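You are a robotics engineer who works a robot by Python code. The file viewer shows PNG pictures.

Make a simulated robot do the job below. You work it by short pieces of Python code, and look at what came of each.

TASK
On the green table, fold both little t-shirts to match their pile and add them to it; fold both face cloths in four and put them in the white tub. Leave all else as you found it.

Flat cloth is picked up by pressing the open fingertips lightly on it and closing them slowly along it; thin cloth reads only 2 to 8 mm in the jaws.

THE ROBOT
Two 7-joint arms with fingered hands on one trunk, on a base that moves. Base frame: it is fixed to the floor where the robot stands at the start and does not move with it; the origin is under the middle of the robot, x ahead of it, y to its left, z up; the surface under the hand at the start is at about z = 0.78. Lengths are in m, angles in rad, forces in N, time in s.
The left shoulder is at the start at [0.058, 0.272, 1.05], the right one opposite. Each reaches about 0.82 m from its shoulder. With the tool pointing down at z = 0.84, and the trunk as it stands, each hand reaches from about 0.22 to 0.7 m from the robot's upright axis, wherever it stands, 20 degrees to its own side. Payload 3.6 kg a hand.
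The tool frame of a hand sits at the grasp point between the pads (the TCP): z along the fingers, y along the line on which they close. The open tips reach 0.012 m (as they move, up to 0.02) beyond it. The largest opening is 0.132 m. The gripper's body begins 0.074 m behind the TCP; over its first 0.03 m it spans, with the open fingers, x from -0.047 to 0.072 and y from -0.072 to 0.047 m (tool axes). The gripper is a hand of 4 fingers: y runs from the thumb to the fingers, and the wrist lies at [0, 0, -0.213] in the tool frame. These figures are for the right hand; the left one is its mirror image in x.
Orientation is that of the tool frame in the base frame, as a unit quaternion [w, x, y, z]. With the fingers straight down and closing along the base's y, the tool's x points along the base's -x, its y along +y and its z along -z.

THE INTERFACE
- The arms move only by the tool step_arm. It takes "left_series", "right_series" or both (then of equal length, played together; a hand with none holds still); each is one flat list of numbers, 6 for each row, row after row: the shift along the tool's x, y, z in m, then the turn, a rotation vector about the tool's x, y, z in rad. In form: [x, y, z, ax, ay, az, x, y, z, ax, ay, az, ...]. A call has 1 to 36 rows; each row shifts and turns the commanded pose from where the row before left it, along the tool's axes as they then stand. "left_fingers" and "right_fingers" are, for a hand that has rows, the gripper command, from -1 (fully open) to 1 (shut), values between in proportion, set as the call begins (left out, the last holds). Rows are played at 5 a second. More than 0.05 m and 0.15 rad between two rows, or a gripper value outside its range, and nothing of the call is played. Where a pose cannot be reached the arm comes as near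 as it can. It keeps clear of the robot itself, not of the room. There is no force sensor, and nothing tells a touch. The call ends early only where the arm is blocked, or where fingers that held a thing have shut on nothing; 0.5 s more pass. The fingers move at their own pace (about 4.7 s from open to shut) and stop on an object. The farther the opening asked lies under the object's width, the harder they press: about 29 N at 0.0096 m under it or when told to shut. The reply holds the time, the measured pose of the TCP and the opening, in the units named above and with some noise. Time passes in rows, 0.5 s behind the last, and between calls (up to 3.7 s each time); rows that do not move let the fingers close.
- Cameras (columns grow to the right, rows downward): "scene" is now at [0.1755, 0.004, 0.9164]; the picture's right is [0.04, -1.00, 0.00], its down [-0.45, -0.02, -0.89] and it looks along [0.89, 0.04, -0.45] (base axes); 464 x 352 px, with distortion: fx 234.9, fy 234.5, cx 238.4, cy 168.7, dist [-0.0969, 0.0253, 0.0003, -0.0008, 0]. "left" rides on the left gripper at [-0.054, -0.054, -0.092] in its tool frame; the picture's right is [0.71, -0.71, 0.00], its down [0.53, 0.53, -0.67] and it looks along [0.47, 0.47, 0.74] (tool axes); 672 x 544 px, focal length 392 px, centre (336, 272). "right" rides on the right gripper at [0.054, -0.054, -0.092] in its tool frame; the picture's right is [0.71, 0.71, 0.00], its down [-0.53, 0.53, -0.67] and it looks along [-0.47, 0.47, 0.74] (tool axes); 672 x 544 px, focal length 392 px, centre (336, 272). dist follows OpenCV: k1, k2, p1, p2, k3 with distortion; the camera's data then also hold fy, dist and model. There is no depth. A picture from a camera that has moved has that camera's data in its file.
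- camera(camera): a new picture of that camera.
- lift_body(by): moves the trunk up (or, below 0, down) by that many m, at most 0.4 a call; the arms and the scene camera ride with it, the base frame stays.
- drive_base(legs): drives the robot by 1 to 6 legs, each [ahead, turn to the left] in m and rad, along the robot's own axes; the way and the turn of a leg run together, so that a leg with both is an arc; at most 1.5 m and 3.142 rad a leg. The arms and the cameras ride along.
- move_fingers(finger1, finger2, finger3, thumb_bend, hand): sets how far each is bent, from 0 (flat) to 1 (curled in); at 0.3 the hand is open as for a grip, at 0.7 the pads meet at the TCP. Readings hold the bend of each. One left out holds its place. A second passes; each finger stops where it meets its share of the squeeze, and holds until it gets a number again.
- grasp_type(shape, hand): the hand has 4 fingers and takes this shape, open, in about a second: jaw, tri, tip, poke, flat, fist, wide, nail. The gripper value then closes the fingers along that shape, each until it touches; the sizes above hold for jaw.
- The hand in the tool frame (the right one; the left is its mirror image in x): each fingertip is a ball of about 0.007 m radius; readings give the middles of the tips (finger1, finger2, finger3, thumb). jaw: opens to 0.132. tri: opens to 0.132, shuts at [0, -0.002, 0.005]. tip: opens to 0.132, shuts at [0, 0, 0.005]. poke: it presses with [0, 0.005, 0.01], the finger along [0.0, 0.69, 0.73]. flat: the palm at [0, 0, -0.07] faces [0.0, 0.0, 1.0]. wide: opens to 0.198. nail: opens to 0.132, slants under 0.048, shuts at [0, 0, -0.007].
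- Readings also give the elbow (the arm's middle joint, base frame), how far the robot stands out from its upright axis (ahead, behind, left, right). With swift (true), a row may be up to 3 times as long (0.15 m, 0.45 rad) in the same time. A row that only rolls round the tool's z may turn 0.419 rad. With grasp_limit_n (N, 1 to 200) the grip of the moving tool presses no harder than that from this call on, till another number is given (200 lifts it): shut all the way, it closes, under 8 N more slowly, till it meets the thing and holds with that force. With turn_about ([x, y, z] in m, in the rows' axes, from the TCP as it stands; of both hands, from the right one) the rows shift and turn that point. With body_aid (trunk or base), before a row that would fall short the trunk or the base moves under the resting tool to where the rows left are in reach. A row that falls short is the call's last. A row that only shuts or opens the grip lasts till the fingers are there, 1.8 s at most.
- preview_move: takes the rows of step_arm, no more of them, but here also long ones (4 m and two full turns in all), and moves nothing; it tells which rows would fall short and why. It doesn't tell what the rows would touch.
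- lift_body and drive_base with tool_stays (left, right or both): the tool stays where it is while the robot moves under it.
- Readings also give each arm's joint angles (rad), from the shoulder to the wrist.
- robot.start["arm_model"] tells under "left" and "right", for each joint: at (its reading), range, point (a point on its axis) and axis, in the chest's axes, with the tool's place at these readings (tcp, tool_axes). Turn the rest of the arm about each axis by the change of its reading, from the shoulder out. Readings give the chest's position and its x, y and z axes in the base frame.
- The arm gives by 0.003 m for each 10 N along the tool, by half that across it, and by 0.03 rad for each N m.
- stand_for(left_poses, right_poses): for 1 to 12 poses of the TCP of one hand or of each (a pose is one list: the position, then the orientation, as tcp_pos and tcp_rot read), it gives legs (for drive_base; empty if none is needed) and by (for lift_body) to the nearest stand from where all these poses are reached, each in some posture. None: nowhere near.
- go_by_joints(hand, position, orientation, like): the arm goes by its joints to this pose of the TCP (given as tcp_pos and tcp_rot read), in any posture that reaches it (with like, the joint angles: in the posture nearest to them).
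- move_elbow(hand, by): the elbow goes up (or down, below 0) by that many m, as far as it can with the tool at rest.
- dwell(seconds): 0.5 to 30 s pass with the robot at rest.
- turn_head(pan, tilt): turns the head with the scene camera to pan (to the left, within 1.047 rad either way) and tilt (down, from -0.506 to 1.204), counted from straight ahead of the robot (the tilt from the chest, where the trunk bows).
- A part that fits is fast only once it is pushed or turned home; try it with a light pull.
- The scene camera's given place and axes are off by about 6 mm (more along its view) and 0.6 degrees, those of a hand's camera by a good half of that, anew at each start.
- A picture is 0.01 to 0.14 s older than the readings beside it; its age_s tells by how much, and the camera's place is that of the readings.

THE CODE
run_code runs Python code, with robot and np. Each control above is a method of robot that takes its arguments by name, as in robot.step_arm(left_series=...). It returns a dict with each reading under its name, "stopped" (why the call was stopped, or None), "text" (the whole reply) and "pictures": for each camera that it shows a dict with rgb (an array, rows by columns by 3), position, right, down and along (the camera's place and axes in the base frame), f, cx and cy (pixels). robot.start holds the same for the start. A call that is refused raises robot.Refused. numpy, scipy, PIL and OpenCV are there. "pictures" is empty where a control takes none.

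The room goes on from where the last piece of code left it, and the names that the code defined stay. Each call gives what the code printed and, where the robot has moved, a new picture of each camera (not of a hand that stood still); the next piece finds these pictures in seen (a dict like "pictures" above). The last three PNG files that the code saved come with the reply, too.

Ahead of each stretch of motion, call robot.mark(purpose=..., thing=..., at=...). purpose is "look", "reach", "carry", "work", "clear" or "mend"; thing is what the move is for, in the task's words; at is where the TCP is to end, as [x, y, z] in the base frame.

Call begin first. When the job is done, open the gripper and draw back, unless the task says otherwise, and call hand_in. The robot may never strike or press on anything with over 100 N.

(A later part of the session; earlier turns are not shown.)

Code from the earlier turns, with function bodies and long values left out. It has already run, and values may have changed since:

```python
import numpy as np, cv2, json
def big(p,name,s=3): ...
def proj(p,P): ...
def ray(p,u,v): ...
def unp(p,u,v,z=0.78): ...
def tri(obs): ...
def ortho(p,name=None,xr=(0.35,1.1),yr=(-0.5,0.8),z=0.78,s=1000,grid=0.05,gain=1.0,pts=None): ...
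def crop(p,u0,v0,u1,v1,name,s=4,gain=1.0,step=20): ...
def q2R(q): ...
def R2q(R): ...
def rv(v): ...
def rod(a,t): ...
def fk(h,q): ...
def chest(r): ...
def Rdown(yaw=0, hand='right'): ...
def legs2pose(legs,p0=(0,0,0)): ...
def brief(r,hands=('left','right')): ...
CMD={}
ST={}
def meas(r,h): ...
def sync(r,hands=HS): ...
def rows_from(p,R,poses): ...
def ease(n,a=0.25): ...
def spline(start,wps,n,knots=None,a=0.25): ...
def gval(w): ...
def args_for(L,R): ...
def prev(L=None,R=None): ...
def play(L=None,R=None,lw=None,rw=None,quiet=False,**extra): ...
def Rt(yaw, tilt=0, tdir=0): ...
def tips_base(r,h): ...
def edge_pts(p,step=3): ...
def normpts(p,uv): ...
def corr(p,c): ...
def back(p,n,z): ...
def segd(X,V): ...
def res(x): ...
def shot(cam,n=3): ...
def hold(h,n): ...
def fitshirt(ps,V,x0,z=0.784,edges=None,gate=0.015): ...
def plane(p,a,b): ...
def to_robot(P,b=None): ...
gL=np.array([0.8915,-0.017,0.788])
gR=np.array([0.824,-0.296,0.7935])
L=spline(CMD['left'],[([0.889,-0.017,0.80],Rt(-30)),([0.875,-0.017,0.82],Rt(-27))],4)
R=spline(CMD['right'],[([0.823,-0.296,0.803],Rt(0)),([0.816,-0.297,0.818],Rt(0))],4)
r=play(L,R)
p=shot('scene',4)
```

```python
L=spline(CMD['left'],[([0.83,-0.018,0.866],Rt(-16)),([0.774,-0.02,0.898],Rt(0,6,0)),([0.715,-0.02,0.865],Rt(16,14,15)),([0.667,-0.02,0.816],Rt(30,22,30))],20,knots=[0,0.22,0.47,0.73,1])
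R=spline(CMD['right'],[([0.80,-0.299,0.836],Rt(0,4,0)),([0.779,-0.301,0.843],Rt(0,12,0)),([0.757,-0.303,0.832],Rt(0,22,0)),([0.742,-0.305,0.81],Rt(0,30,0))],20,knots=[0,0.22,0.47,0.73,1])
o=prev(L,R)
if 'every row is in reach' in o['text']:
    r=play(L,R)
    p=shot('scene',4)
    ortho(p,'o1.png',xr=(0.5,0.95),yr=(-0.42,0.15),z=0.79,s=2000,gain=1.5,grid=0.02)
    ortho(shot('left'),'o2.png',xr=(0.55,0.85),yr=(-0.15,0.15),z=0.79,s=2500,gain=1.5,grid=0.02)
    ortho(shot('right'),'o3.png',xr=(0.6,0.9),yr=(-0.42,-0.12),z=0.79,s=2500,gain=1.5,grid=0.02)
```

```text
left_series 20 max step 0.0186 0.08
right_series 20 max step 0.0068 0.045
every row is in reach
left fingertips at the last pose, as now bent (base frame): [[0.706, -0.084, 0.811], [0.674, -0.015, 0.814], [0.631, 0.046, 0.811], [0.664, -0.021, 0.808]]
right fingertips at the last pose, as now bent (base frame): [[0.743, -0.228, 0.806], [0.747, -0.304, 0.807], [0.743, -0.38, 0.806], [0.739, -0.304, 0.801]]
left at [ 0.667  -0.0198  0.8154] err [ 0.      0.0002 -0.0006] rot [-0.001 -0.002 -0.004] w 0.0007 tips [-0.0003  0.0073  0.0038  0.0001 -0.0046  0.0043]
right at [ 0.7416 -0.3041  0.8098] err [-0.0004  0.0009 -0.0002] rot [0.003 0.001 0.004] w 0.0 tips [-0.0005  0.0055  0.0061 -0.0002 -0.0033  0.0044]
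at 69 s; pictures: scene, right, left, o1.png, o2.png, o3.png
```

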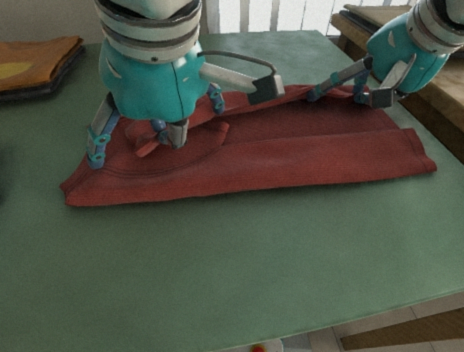

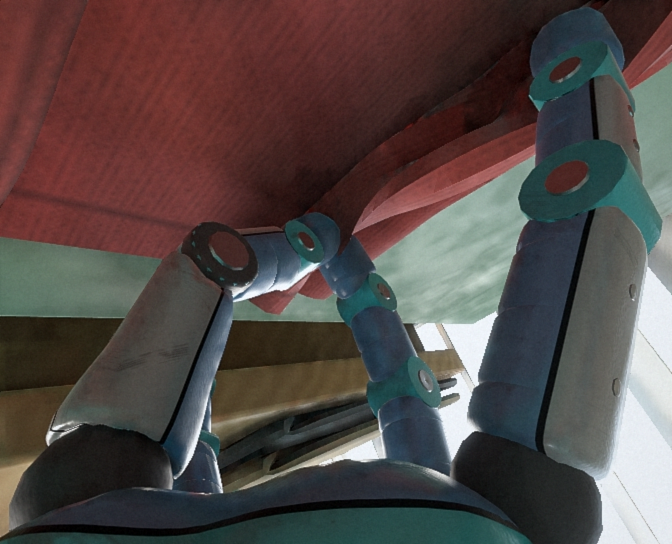

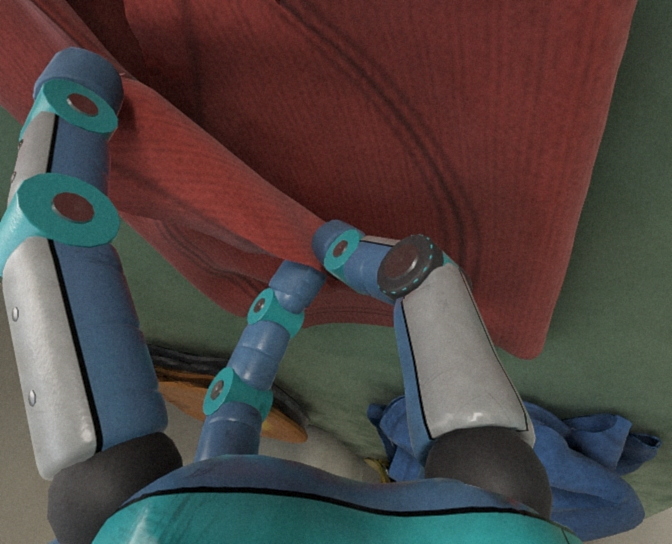

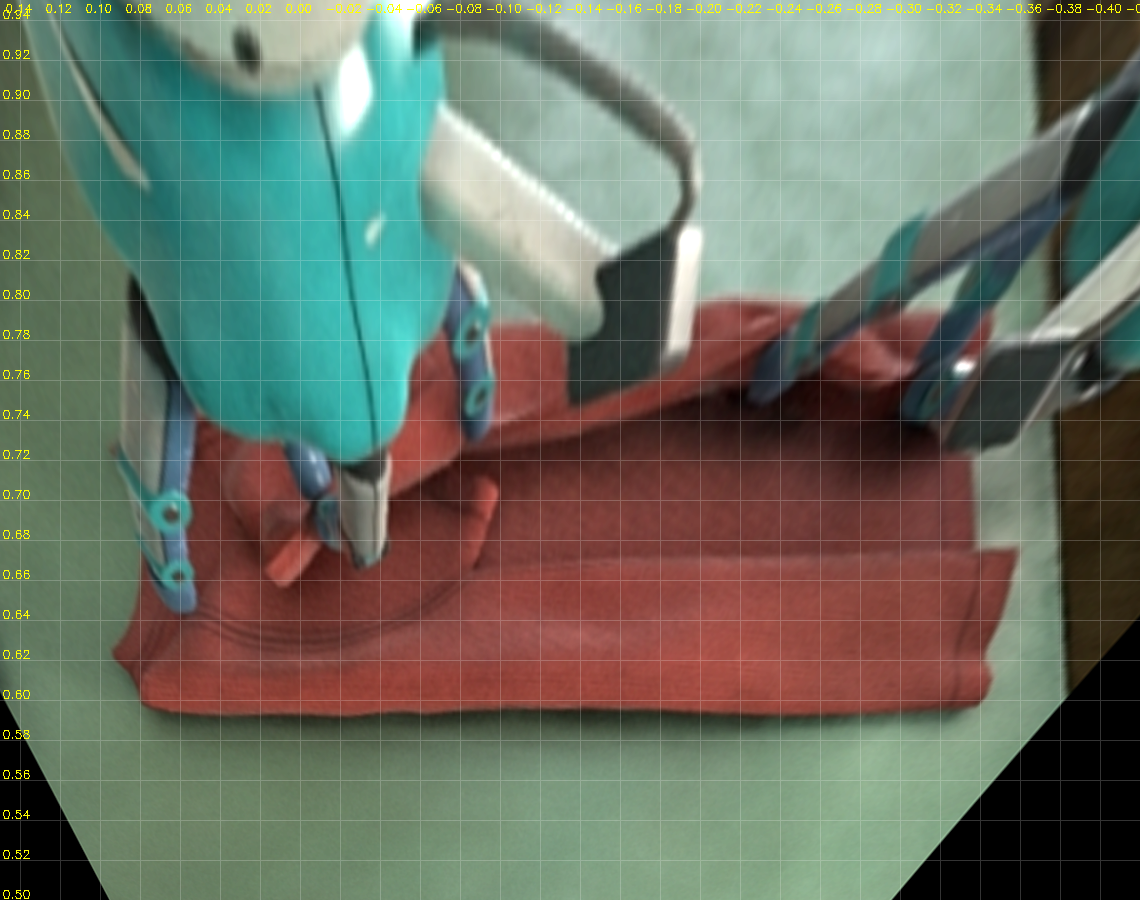

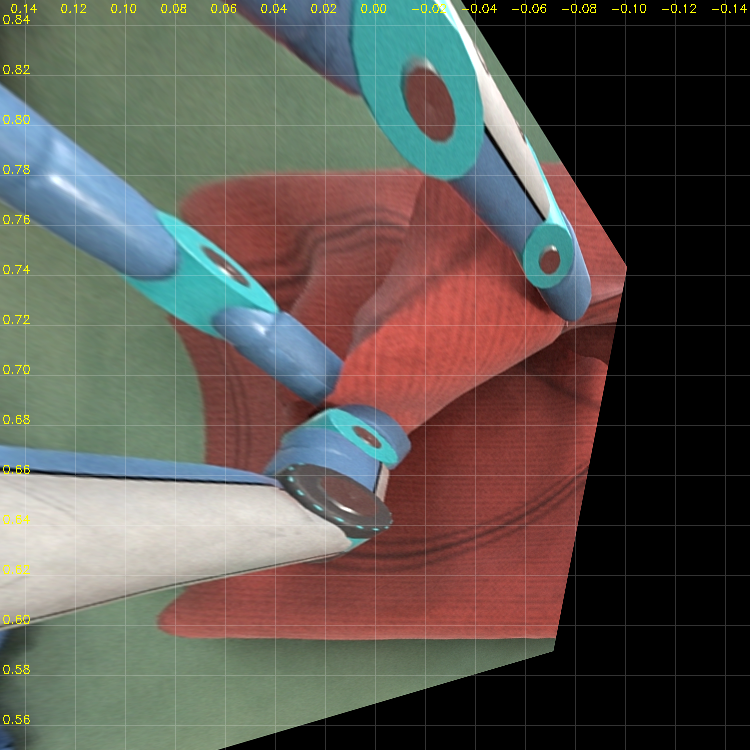

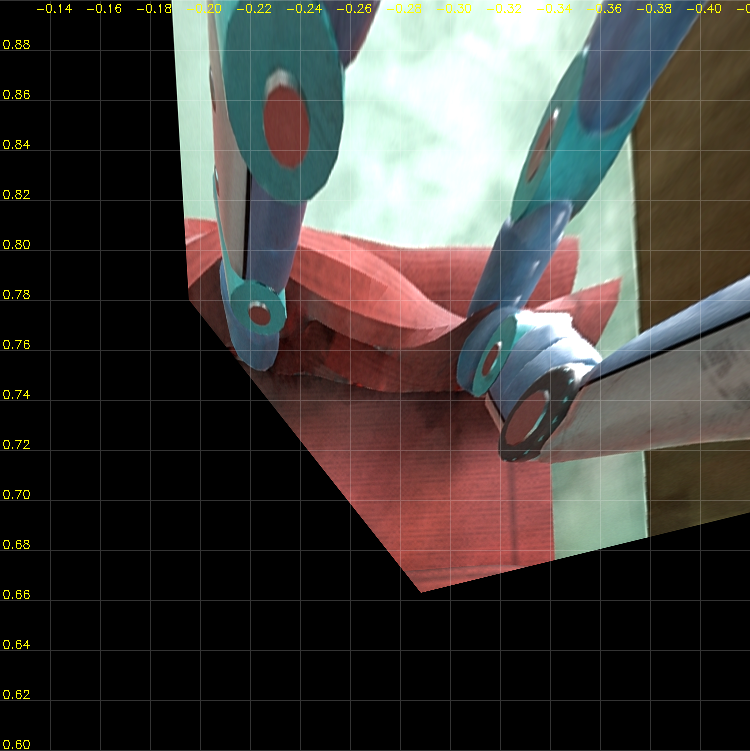

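```python
L=spline(CMD['left'],[([0.662,-0.019,0.813],Rt(30,22,30))],4)
R=spline(CMD['right'],[([0.735,-0.307,0.81],Rt(22,28,22))],4,a=0.2)
r=play(L,R)
robot.mark(purpose="clear", thing="red t-shirt, far fold", at=[0.64,-0.01,0.88])
L=hold('left',4); R=hold('right',4)
L+=spline(L[-1],[([0.635,-0.035,0.818],Rt(30,8,30)),([0.63,-0.02,0.845],Rt(25,0,30)),([0.66,0.02,0.89],Rt(15))],12)
R+=spline(R[-1],[([0.705,-0.312,0.809],Rt(24,10,24)),([0.675,-0.312,0.822],Rt(24,0,24)),([0.67,-0.29,0.88],Rt(15))],12)
o=prev(L,R)
if 'every row is in reach' in o['text']:
    r=play(L,R,lw=0.04,rw=0.04)
    p=shot('scene',4)
    ortho(p,'o1.png',xr=(0.5,0.95),yr=(-0.42,0.15),z=0.79,s=2000,gain=1.5,grid=0.02); big(p,'s1.png')
```

```text
left at [ 0.6621 -0.0181  0.8124] err [ 0.0001  0.0009 -0.0006] rot [-0.    -0.001 -0.003] w 0.0007 tips [-0.0003  0.0073  0.0038  0.0001 -0.0046  0.0043]
right at [ 0.7346 -0.3063  0.8101] err [-0.0004  0.0007  0.0001] rot [0.003 0.003 0.003] w 0.0 tips [-0.0005  0.0055  0.0061 -0.0002 -0.0033  0.0044]
left_series 16 max step 0.0171 0.089
right_series 16 max step 0.0175 0.104
every row is in reach
left fingertips at the last pose, as now bent (base frame): [[0.679, -0.052, 0.885], [0.667, 0.022, 0.885], [0.641, 0.093, 0.885], [0.655, 0.019, 0.884]]
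right fingertips at the last pose, as now bent (base frame): [[0.65, -0.216, 0.875], [0.674, -0.288, 0.873], [0.689, -0.363, 0.875], [0.666, -0.29, 0.875]]
left at [0.66   0.0204 0.8891] err [ 0.      0.0004 -0.0009] rot [-0.003  0.002 -0.001] w 0.0411 tips [ 0.0003  0.0273  0.0053  0.0002 -0.0271  0.0056]
right at [ 0.6696 -0.2892  0.8796] err [-0.0004  0.0008 -0.0004] rot [-0.     0.003 -0.001] w 0.0415 tips [-0.0001  0.0266  0.0048 -0.0007 -0.0257  0.005 ]
at 76 s; pictures: scene, right, left, o1.png, s1.png
```

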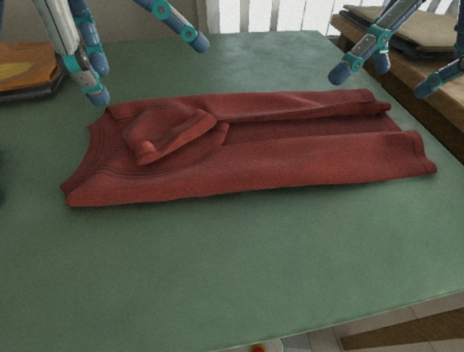

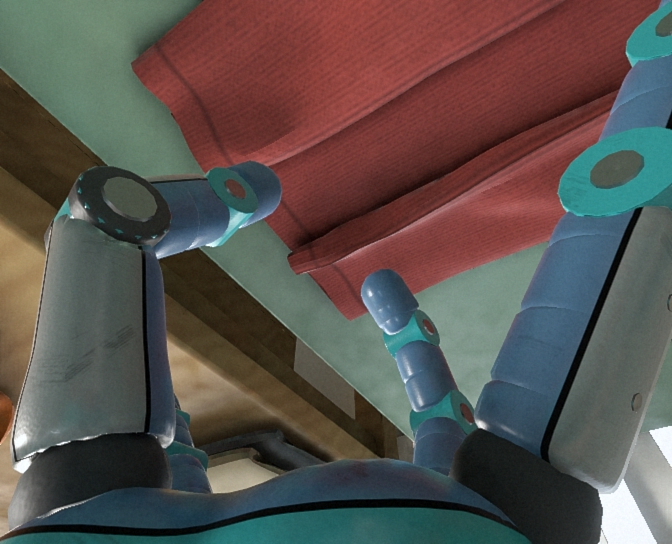

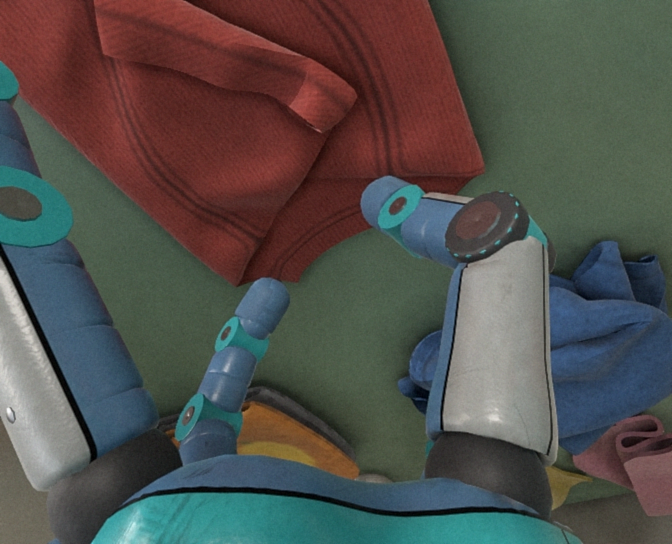

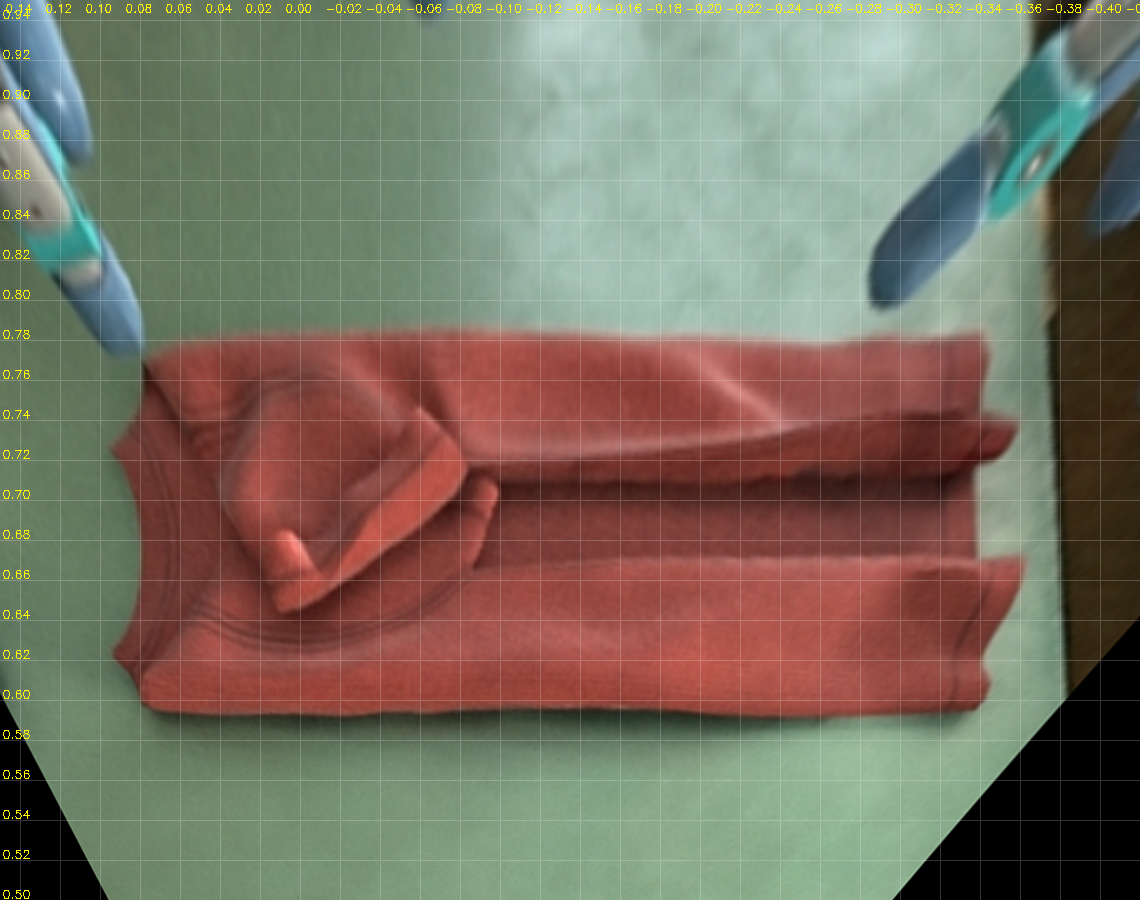

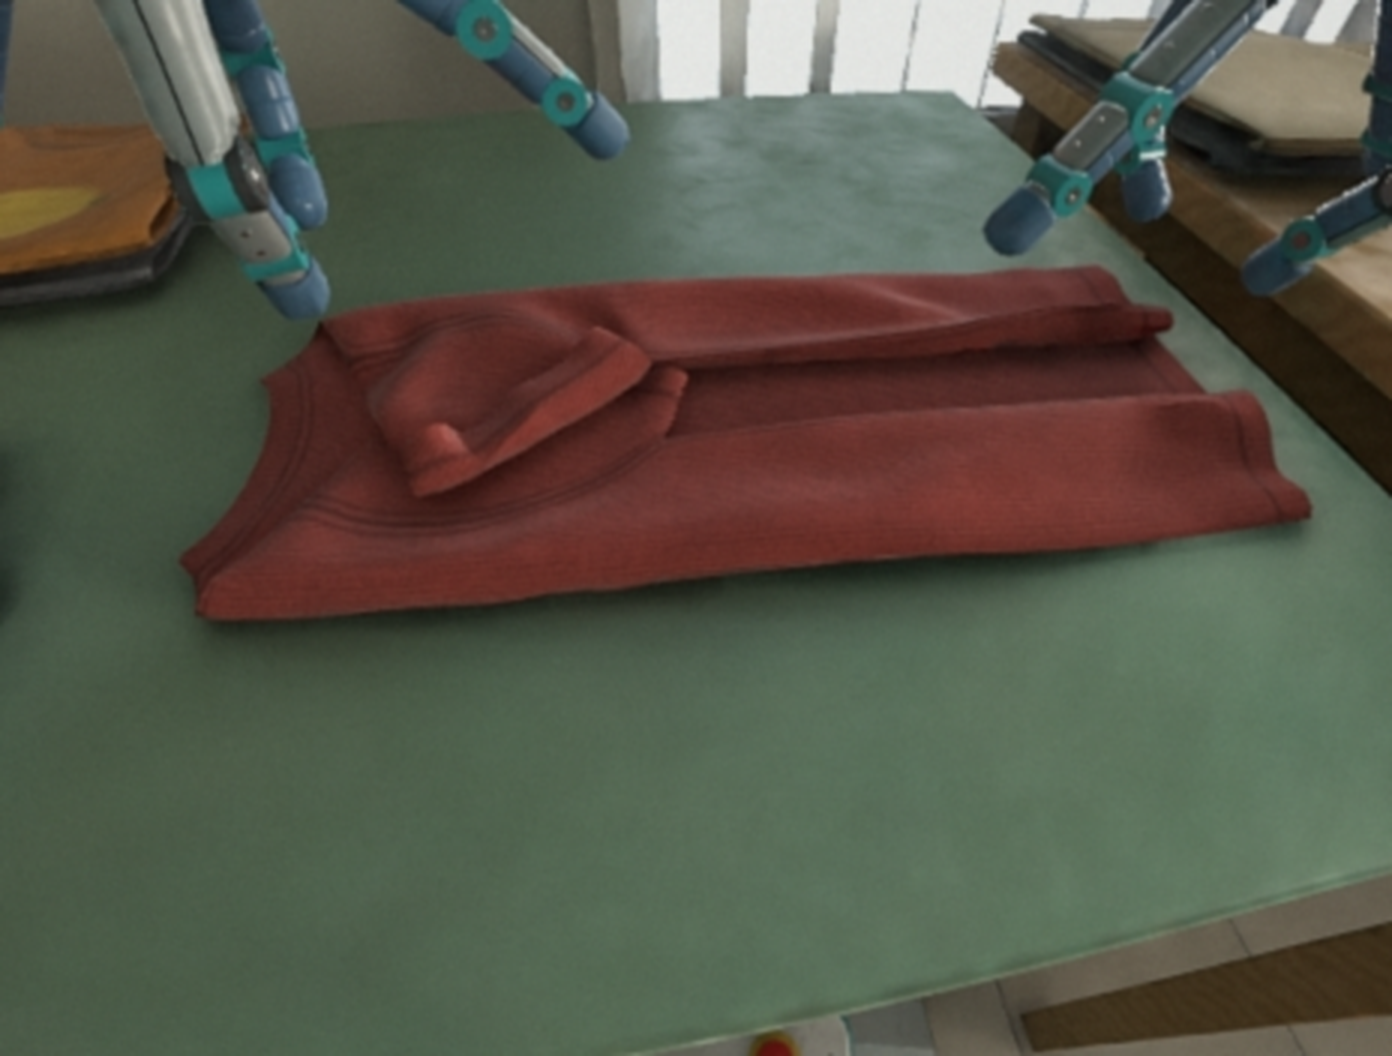

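```python
PA={c:shot(c,4) for c in('scene','right','left')}
def s3(u,v): return ((u-1)/3,(v-1)/3)
print('cuff top corner',tri([(PA['left'],322,131),(PA['scene'],*s3(440,425))]))
print('cuff fold',tri([(PA['left'],356,97),(PA['scene'],*s3(418,494))]))
print('cuff under',tri([(PA['left'],102,55),(PA['scene'],*s3(597,327))]))
print('near shoulder',tri([(PA['left'],483,172),(PA['scene'],*s3(202,612))]))
print('far shoulder',tri([(PA['left'],238,284),(PA['scene'],*s3(320,324))]))
print('far neck',tri([(PA['left'],297,281),(PA['scene'],*s3(263,380))]))
print('hem curl',tri([(PA['right'],292,262),(PA['scene'],*s3(1170,318))]))
print('hem near',tri([(PA['right'],133,64),(PA['scene'],*s3(1310,510))]))
print('hem far',tri([(PA['right'],350,318),(PA['scene'],*s3(1103,268))]))
crop(PA['left'],60,0,500,300,'c1.png',s=3,gain=1.6)
crop(PA['right'],220,60,640,340,'c2.png',s=3,gain=1.4)
```

```text
cuff top corner (array([0.6541, 0.0011, 0.817 ]), [array([ -7.8, -11.8]), array([-5.5, -0.3])])
cuff fold (array([0.6367, 0.0065, 0.799 ]), [array([-1. , -1.4]), array([-0.7,  0. ])])
cuff under (array([ 0.7152, -0.061 ,  0.811 ]), [array([-1.2, -1. ]), array([-0.4,  0.1])])
near shoulder (array([0.5967, 0.0757, 0.7928]), [array([-0.7, -1.1]), array([-0.8, -0.1])])
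far shoulder (array([0.7623, 0.0758, 0.7926]), [array([-0.1, -0.1]), array([-0.1, -0. ])])
far neck (array([0.7301, 0.0974, 0.7862]), [array([-0.4, -0.7]), array([-0.5, -0.1])])
hem curl (array([ 0.7167, -0.3403,  0.8003]), [array([-0.9, -0.3]), array([-0.3, -0.2])])
hem near (array([ 0.6017, -0.3446,  0.7862]), [array([-1.5, -0.3]), array([-0.6, -0.1])])
hem far (array([ 0.7799, -0.3392,  0.7921]), [array([-3. , -1.9]), array([-0.9, -1.1])])
at 76 s; pictures: c1.png, c2.png
```

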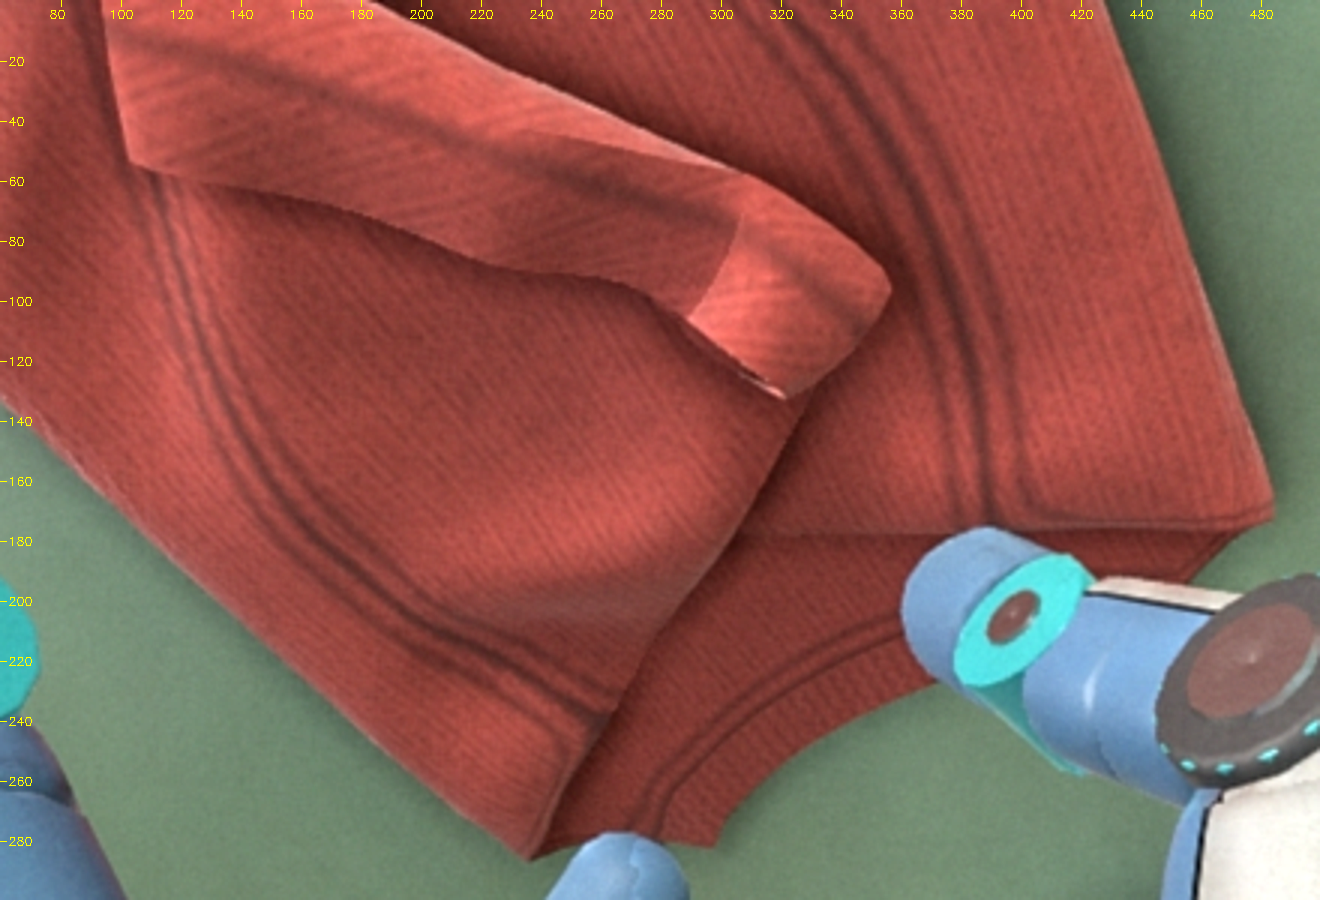

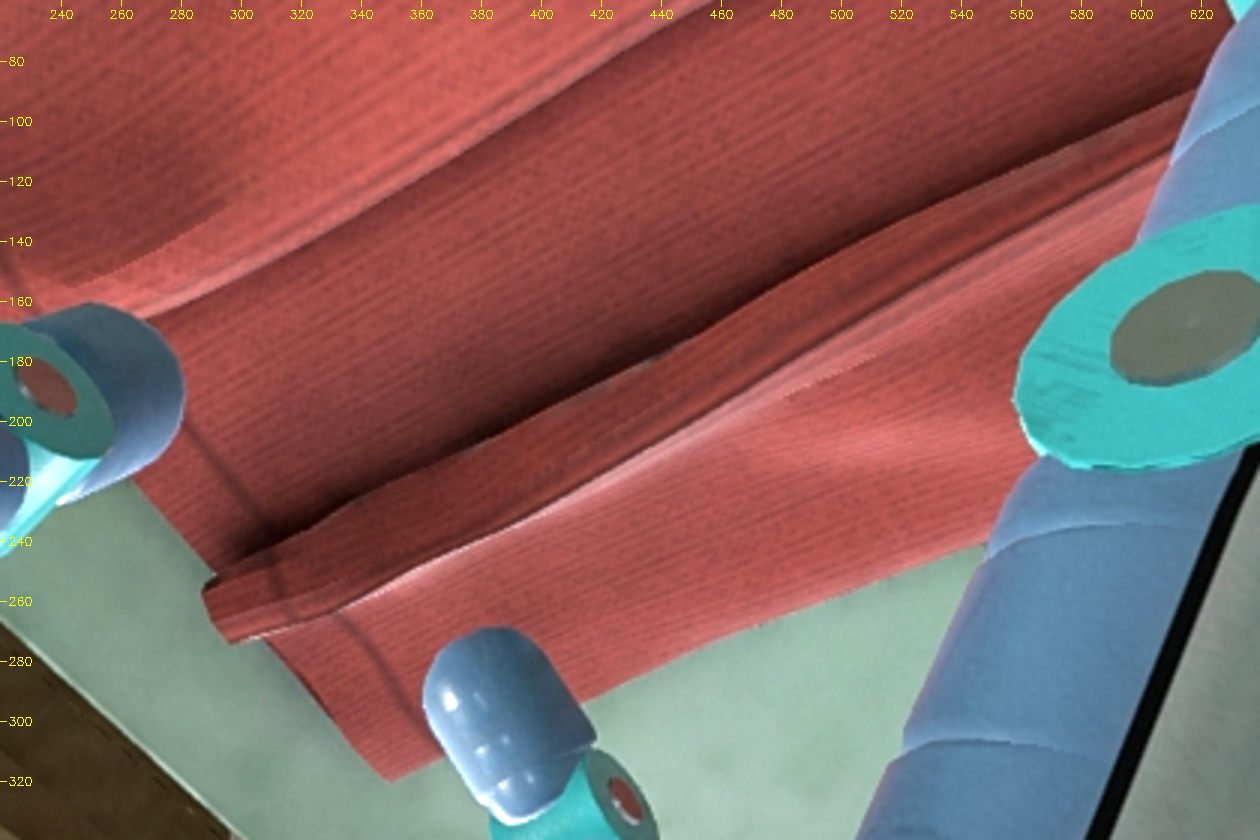

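```python
robot.mark(purpose="work", thing="red t-shirt, smooth cuff and flap edge", at=[0.655,-0.035,0.812])
K=[0,0.22,0.34,0.72,0.84,1]
L=spline(CMD['left'],[([0.735,0.012,0.845],Rt(28,12,28)),([0.735,0.011,0.814],Rt(28,15,28)),([0.668,-0.028,0.811],Rt(28,15,28)),([0.652,-0.035,0.822],Rt(26,12,28)),([0.70,0.03,0.885],Rt(14,0,28))],24,knots=K,a=0.12)
R=spline(CMD['right'],[([0.775,-0.272,0.845],Rt(8,12,8)),([0.778,-0.272,0.812],Rt(8,15,8)),([0.708,-0.283,0.808],Rt(8,15,8)),([0.69,-0.28,0.82],Rt(8,12,8)),([0.66,-0.22,0.885],Rt(4,0,8))],24,knots=K,a=0.12)
o=prev(L,R)
if 'every row is in reach' in o['text']:
    r=play(L,R)
    PA={c:shot(c,4) for c in('scene','right','left')}
    ortho(PA['scene'],'o1.png',xr=(0.5,0.95),yr=(-0.42,0.15),z=0.79,s=2000,gain=1.5,grid=0.02); big(PA['scene'],'s1.png')
```

```text
left_series 24 max step 0.0337 0.088
right_series 24 max step 0.0293 0.065
every row is in reach
left fingertips at the last pose, as now bent (base frame): [[0.723, -0.063, 0.894], [0.726, 0.037, 0.879], [0.678, 0.12, 0.89], [0.674, 0.024, 0.879]]
right fingertips at the last pose, as now bent (base frame): [[0.652, -0.124, 0.893], [0.686, -0.218, 0.879], [0.666, -0.316, 0.893], [0.633, -0.222, 0.879]]
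left at [0.7002 0.0298 0.8842] err [ 0.0002 -0.0002 -0.0008] rot [-0.002 -0.003  0.004] w 0.0411 tips [ 0.0003  0.0273  0.0053  0.0002 -0.0271  0.0056]
right at [ 0.6595 -0.2195  0.8849] err [-0.0005  0.0005 -0.0001] rot [-0.001  0.001  0.002] w 0.0415 tips [-0.0001  0.0266  0.0048 -0.0007 -0.0257  0.005 ]
at 81 s; pictures: scene, right, left, o1.png, s1.png
```

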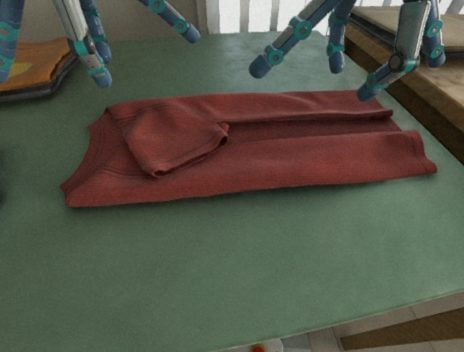

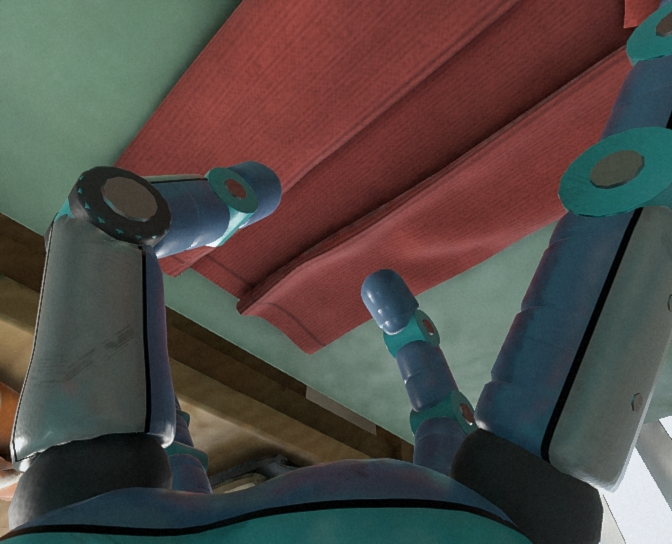

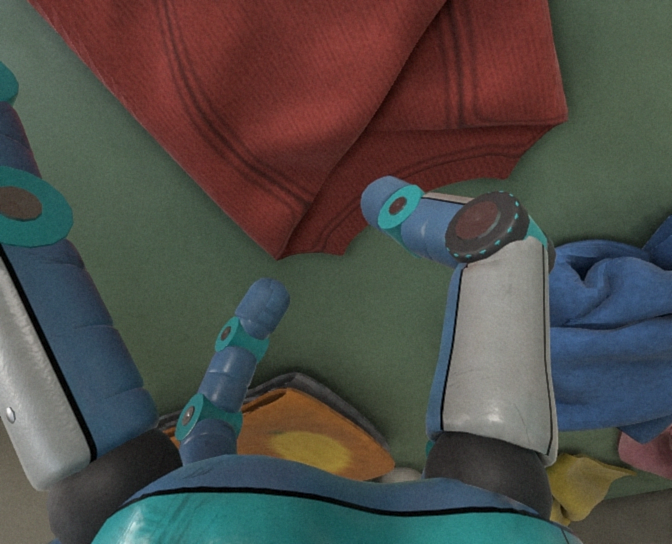

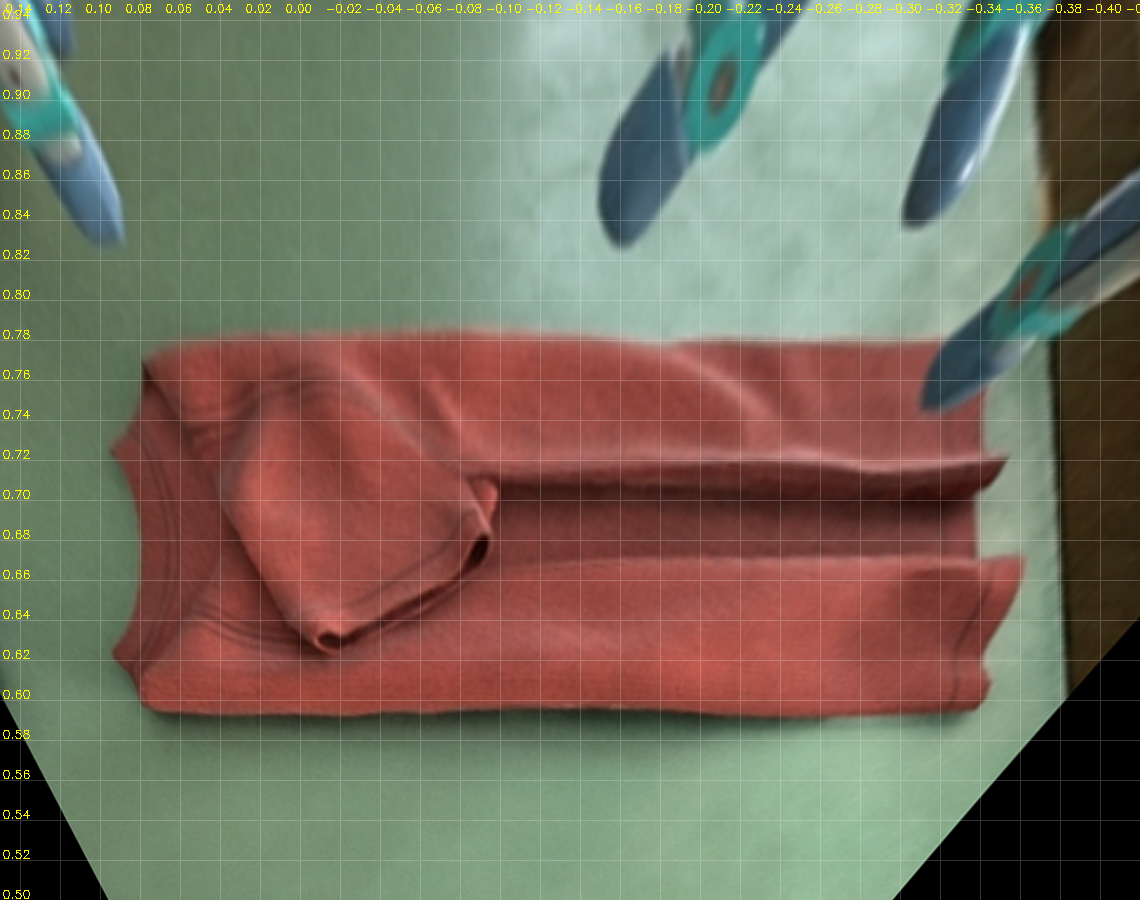

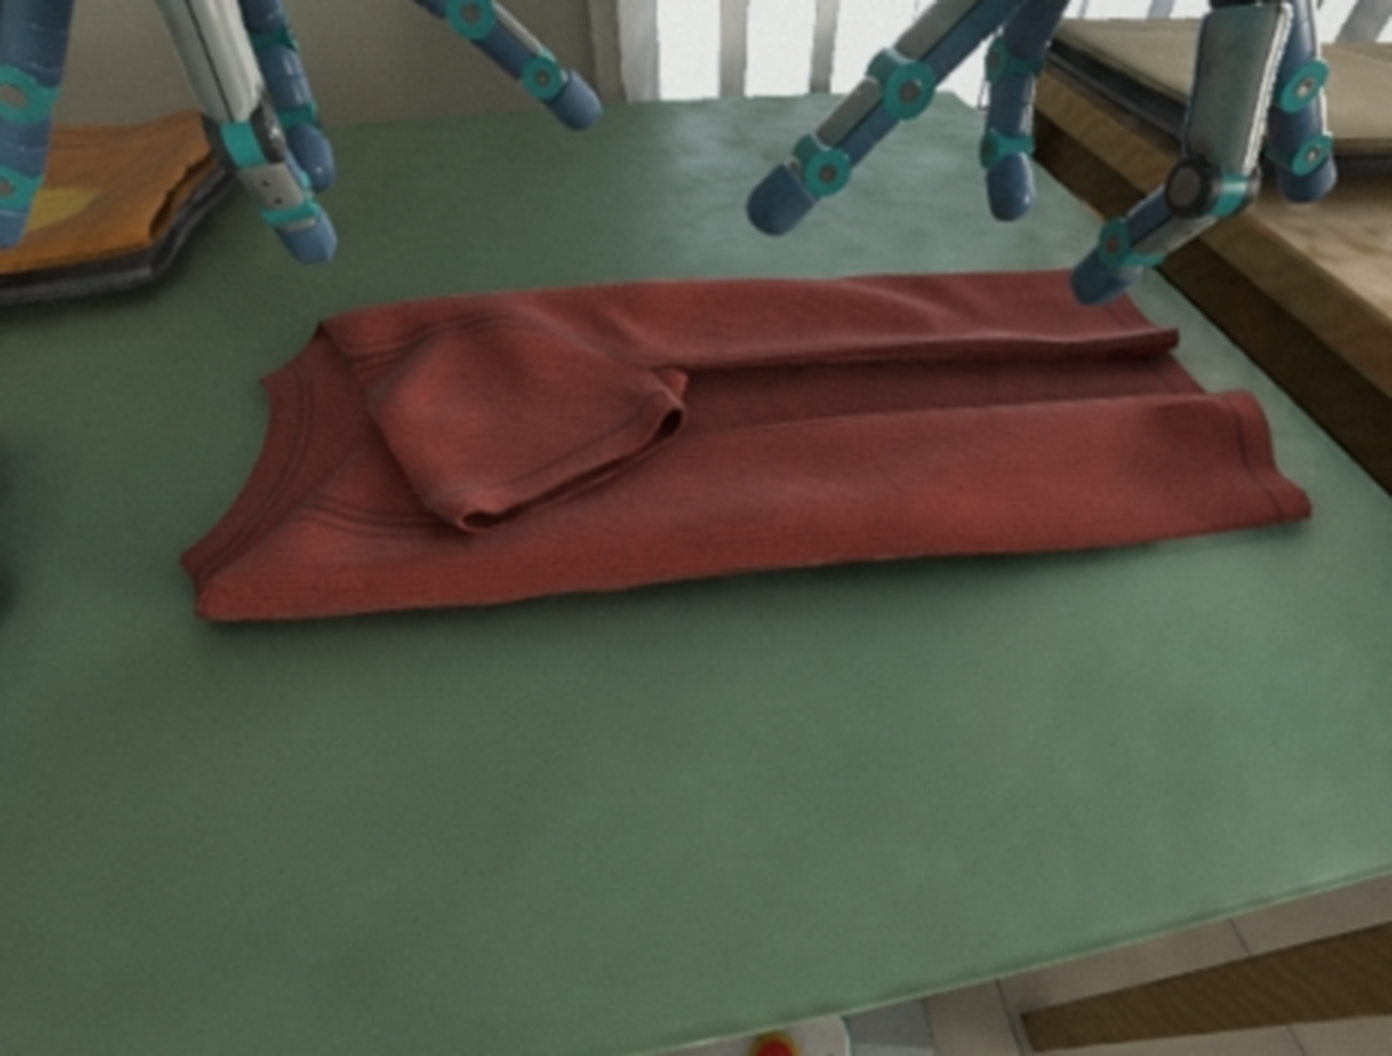

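```python
def seq(L,R):
    o=robot.preview_move(**args_for(L,R)); print(o['text'].split('left fingertips')[0].split('right fingertips')[0]); return o
gL=np.array([0.753,0.056,0.79]); gR=np.array([0.615,0.056,0.795])
RL=Rt(0,8,180); RR=Rt(0,8,0)
L=[(gL+[0,0,0.06],RL),(gL,RL),(gL+[-0.007,0,0],RL),([0.745,0.08,0.93],RL),([0.745,0.06,1.0],RL),([0.745,-0.06,0.90],RL),([0.745,-0.17,0.825],RL)]
R=[(gR+[0,0,0.06],RR),(gR,RR),(gR+[0.007,0,0],RR),([0.62,0.08,0.93],RR),([0.62,0.06,1.0],RR),([0.62,-0.06,0.90],RR),([0.62,-0.17,0.825],RR)]
L=[(np.array(a,float),b) for a,b in L];R=[(np.array(a,float),b) for a,b in R]
o=seq(L,R); print(o.keys())
```

```text
right hand would fall short: row 1, 2, 3, 4, 5, 6 (row 1: the arm would meet the robot's body; short by 0.04 m and 0.017 rad; another posture of the arm reaches the last pose; with body_aid the robot looks for a place from which the rows are in reach)

dict_keys(['stopped', 'text', 'right hand would fall short', 'left fingertips at the last pose, as now bent (base frame)', 'right fingertips at the last pose, as now bent (base frame)', 'pictures'])
at 81 s; pictures: scene
```

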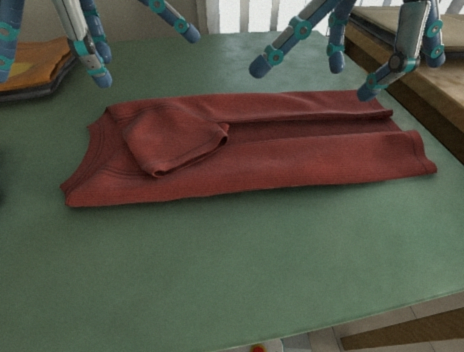

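```python
def W(*a): return [(np.array(p,float),Rm) for p,Rm in a]
for x,t in [(0.615,8),(0.615,0),(0.64,8),(0.66,8)]:
    print(x,t); seq(W(([0.80,0.12,0.9],RL),([0.80,0.12,0.9],RL)),W(([x,0.0,0.85],Rt(0,t,0)),([x,0.056,0.795],Rt(0,t,0))))
brief(ST['r'])
print(robot.stand_for(left_poses=[list(p)+R2q(Rm) for p,Rm in L],right_poses=[list(p)+R2q(Rm) for p,Rm in R])['text'])
```

```text
0.615 8
right hand would fall short: row 2 (row 2: the arm would meet the robot's body; short by 0.058 m and 0.0 rad; the last pose is in reach with the trunk moved by -0.3 m; with body_aid the robot looks for a place from which the rows are in reach)

0.615 0
right hand would fall short: row 2 (row 2: the arm would meet the robot's body; short by 0.055 m and 0.0 rad; the last pose is in reach with the trunk moved by -0.35 m; with body_aid the robot looks for a place from which the rows are in reach)

0.64 8
right hand would fall short: row 2 (row 2: the arm would meet the robot's body; short by 0.058 m and 0.0 rad; the last pose is in reach with the trunk moved by -0.3 m; with body_aid the robot looks for a place from which the rows are in reach)

0.66 8
right hand would fall short: row 2 (row 2: the arm would meet the robot's body; short by 0.059 m and 0.0 rad; the last pose is in reach with the trunk moved by -0.35 m; with body_aid the robot looks for a place from which the rows are in reach)

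t 80.9 stopped None base [0.2972, -0.0518, -0.222] chest [0.3099, -0.0536, 1.1193] out [0.44, 0.26, 0.51, 0.43]
  left [0.7002, 0.0298, 0.8842] [0.002, 0.614, 0.789, 0.0] w 0.0411 bend [0.05, 0.58, 0.09, 0.57] q [1.325, 0.932, -1.251, 2.133, -1.663, 1.515, -1.21] elb [0.701, 0.3199, 1.1171]
  right [0.6595, -0.2195, 0.8849] [0.0, 0.681, 0.732, -0.001] w 0.0415 bend [0.05, 0.58, 0.05, 0.58] q [1.555, 0.7, -1.447, 1.934, 1.569, -1.386, 1.25] elb [0.5611, -0.486, 1.1531]
legs: [[0.0, -1.571], [-0.075, 0.0], [0.0, 1.571]]
by: -0.1
at 81 s; pictures: scene
```

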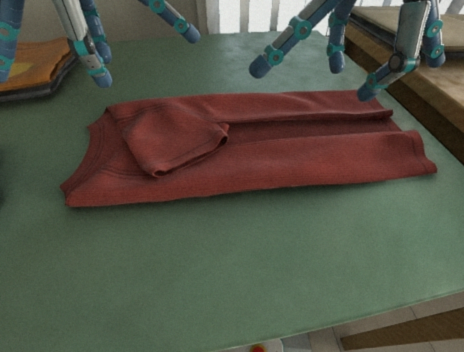

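```python
def ok(L,R):
    o=robot.preview_move(**args_for(L,R)); return 'every row is in reach' in o['text'],o['text'].split('\n')[0][:230]
def from_robot(P,Rm,b):
    Z=rod(np.array([0,0,1.]),b[2]); return Z@np.array([P[0],P[1],0])+[b[0],b[1],P[2]],Z@Rm
def virt(poses,bnew):
    # poses as they would be seen from stand bnew, mapped to the present stand
    b=ST['r']['robot x, y, heading']; Z=rod(np.array([0,0,1.]),-bnew[2])
    return [from_robot(to_robot(p,list(bnew)),Z@Rm,b) for p,Rm in poses]
b0=ST['r']['robot x, y, heading']
for hd in (-0.15,-0.1,-0.05,0.0,0.05):
    bn=[b0[0],b0[1],hd]
    Lp=W((gL+[0,0,0.06],RL),(gL,RL),(gL+[-0.007,0,0],RL),([0.745,0.06,0.93],RL),([0.745,0.05,1.0],RL),([0.745,-0.06,0.90],RL),([0.74,-0.16,0.825],RL))
    Rp=W((gR+[0,0,0.06],RR),(gR,RR),(gR+[0.007,0,0],RR),([0.62,0.06,0.93],RR),([0.62,0.05,1.0],RR),([0.62,-0.06,0.90],RR),([0.615,-0.16,0.825],RR))
    o=robot.preview_move(**args_for(virt(Lp,bn),virt(Rp,bn))); print(hd,o['text'].split('left fingertips')[0])
```

```text
-0.15 right hand would fall short: row 1, 2, 3, 4, 5 (row 1: the arm would meet the robot's body; short by 0.019 m and 0.017 rad; another posture of the arm reaches the last pose; with body_aid the robot looks for a place from which the rows are in reach)

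-0.1 every row is in reach

-0.05 every row is in reach

0.0 left hand would fall short: row 7 (row 7: the arm would meet the robot's body; short by 0.005 m and 0.0 rad; the last pose is in reach with the trunk moved by -0.25 m; with body_aid the robot looks for a place from which the rows are in reach)

0.05 left hand would fall short: row 7 (row 7: the arm would meet the robot's body; short by 0.03 m and 0.0 rad; no clear posture reaches the last pose from here; it does with the base 0.1 m ahead and 0.0 to the left and the trunk moved by -0.3; it does with the tool turned by [-0.244, 0.07, 0.035] rad about the base axes; with body_aid the robot looks for a place from which the rows are in reach)
at 81 s; pictures: scene
```

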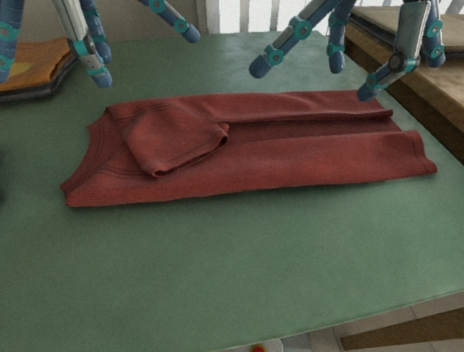

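```python
robot.mark(purpose="reach", thing="red t-shirt, shoulder corners", at=[0.753,0.056,0.795])
r=robot.drive_base(legs=[[0.0,0.135]]); brief(r); sync(r)
L=spline(CMD['left'],[(gL+[0.002,0.002,0.06],RL),(gL+[0,0,0.035],RL)],12)
R=spline(CMD['right'],[(gR+[-0.002,-0.02,0.065],RR),(gR+[0,0,0.035],RR)],12)
o=prev(L,R)
if 'every row is in reach' in o['text']:
    r=play(L,R,lw=0.033,rw=0.033)
    PA={c:shot(c,3) for c in('scene','right','left')}
    ortho(PA['left'],'o1.png',xr=(0.56,0.84),yr=(-0.08,0.2),z=0.788,s=2800,gain=1.5,grid=0.02,pts=tips_base(r,'left'))
    ortho(PA['right'],'o2.png',xr=(0.52,0.80),yr=(-0.08,0.2),z=0.788,s=2800,gain=1.4,grid=0.02,pts=tips_base(r,'right'))
```

```text
t 82.4 stopped None base [0.3011, -0.058, -0.083] chest [0.3099, -0.0595, 1.119] out [0.44, 0.26, 0.51, 0.43]
  left [0.6854, 0.0771, 0.8845] [0.002, 0.561, 0.828, 0.001] w 0.0411 bend [0.05, 0.58, 0.09, 0.57] q [1.325, 0.932, -1.251, 2.131, -1.662, 1.515, -1.218] elb [0.647, 0.3641, 1.1171]
  right [0.6786, -0.176, 0.885] [-0.001, 0.629, 0.777, -0.001] w 0.0415 bend [0.05, 0.58, 0.05, 0.58] q [1.555, 0.7, -1.447, 1.936, 1.569, -1.386, 1.251] elb [0.6181, -0.4539, 1.1531]
left_series 12 max step 0.0141 0.054
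right_series 12 max step 0.0329 0.032
every row is in reach
left fingertips at the last pose, as now bent (base frame): [[0.754, -0.04, 0.835], [0.779, 0.056, 0.816], [0.754, 0.148, 0.831], [0.726, 0.056, 0.823]]
right fingertips at the last pose, as now bent (base frame): [[0.614, 0.152, 0.838], [0.642, 0.056, 0.828], [0.614, -0.04, 0.838], [0.59, 0.056, 0.821]]
left at [0.7534 0.0566 0.8247] err [ 0.0004  0.0006 -0.0003] rot [ 0.001  0.001 -0.   ] w 0.0337 tips [ 0.      0.0228  0.0051  0.0006 -0.0234  0.005 ]
right at [0.6149 0.0562 0.8297] err [-0.0001  0.0002 -0.0003] rot [-0.004 -0.003 -0.003] w 0.0337 tips [-0.0001  0.0231  0.0052  0.     -0.0228  0.0051]
at 86 s; pictures: scene, right, left, o1.png, o2.png
```

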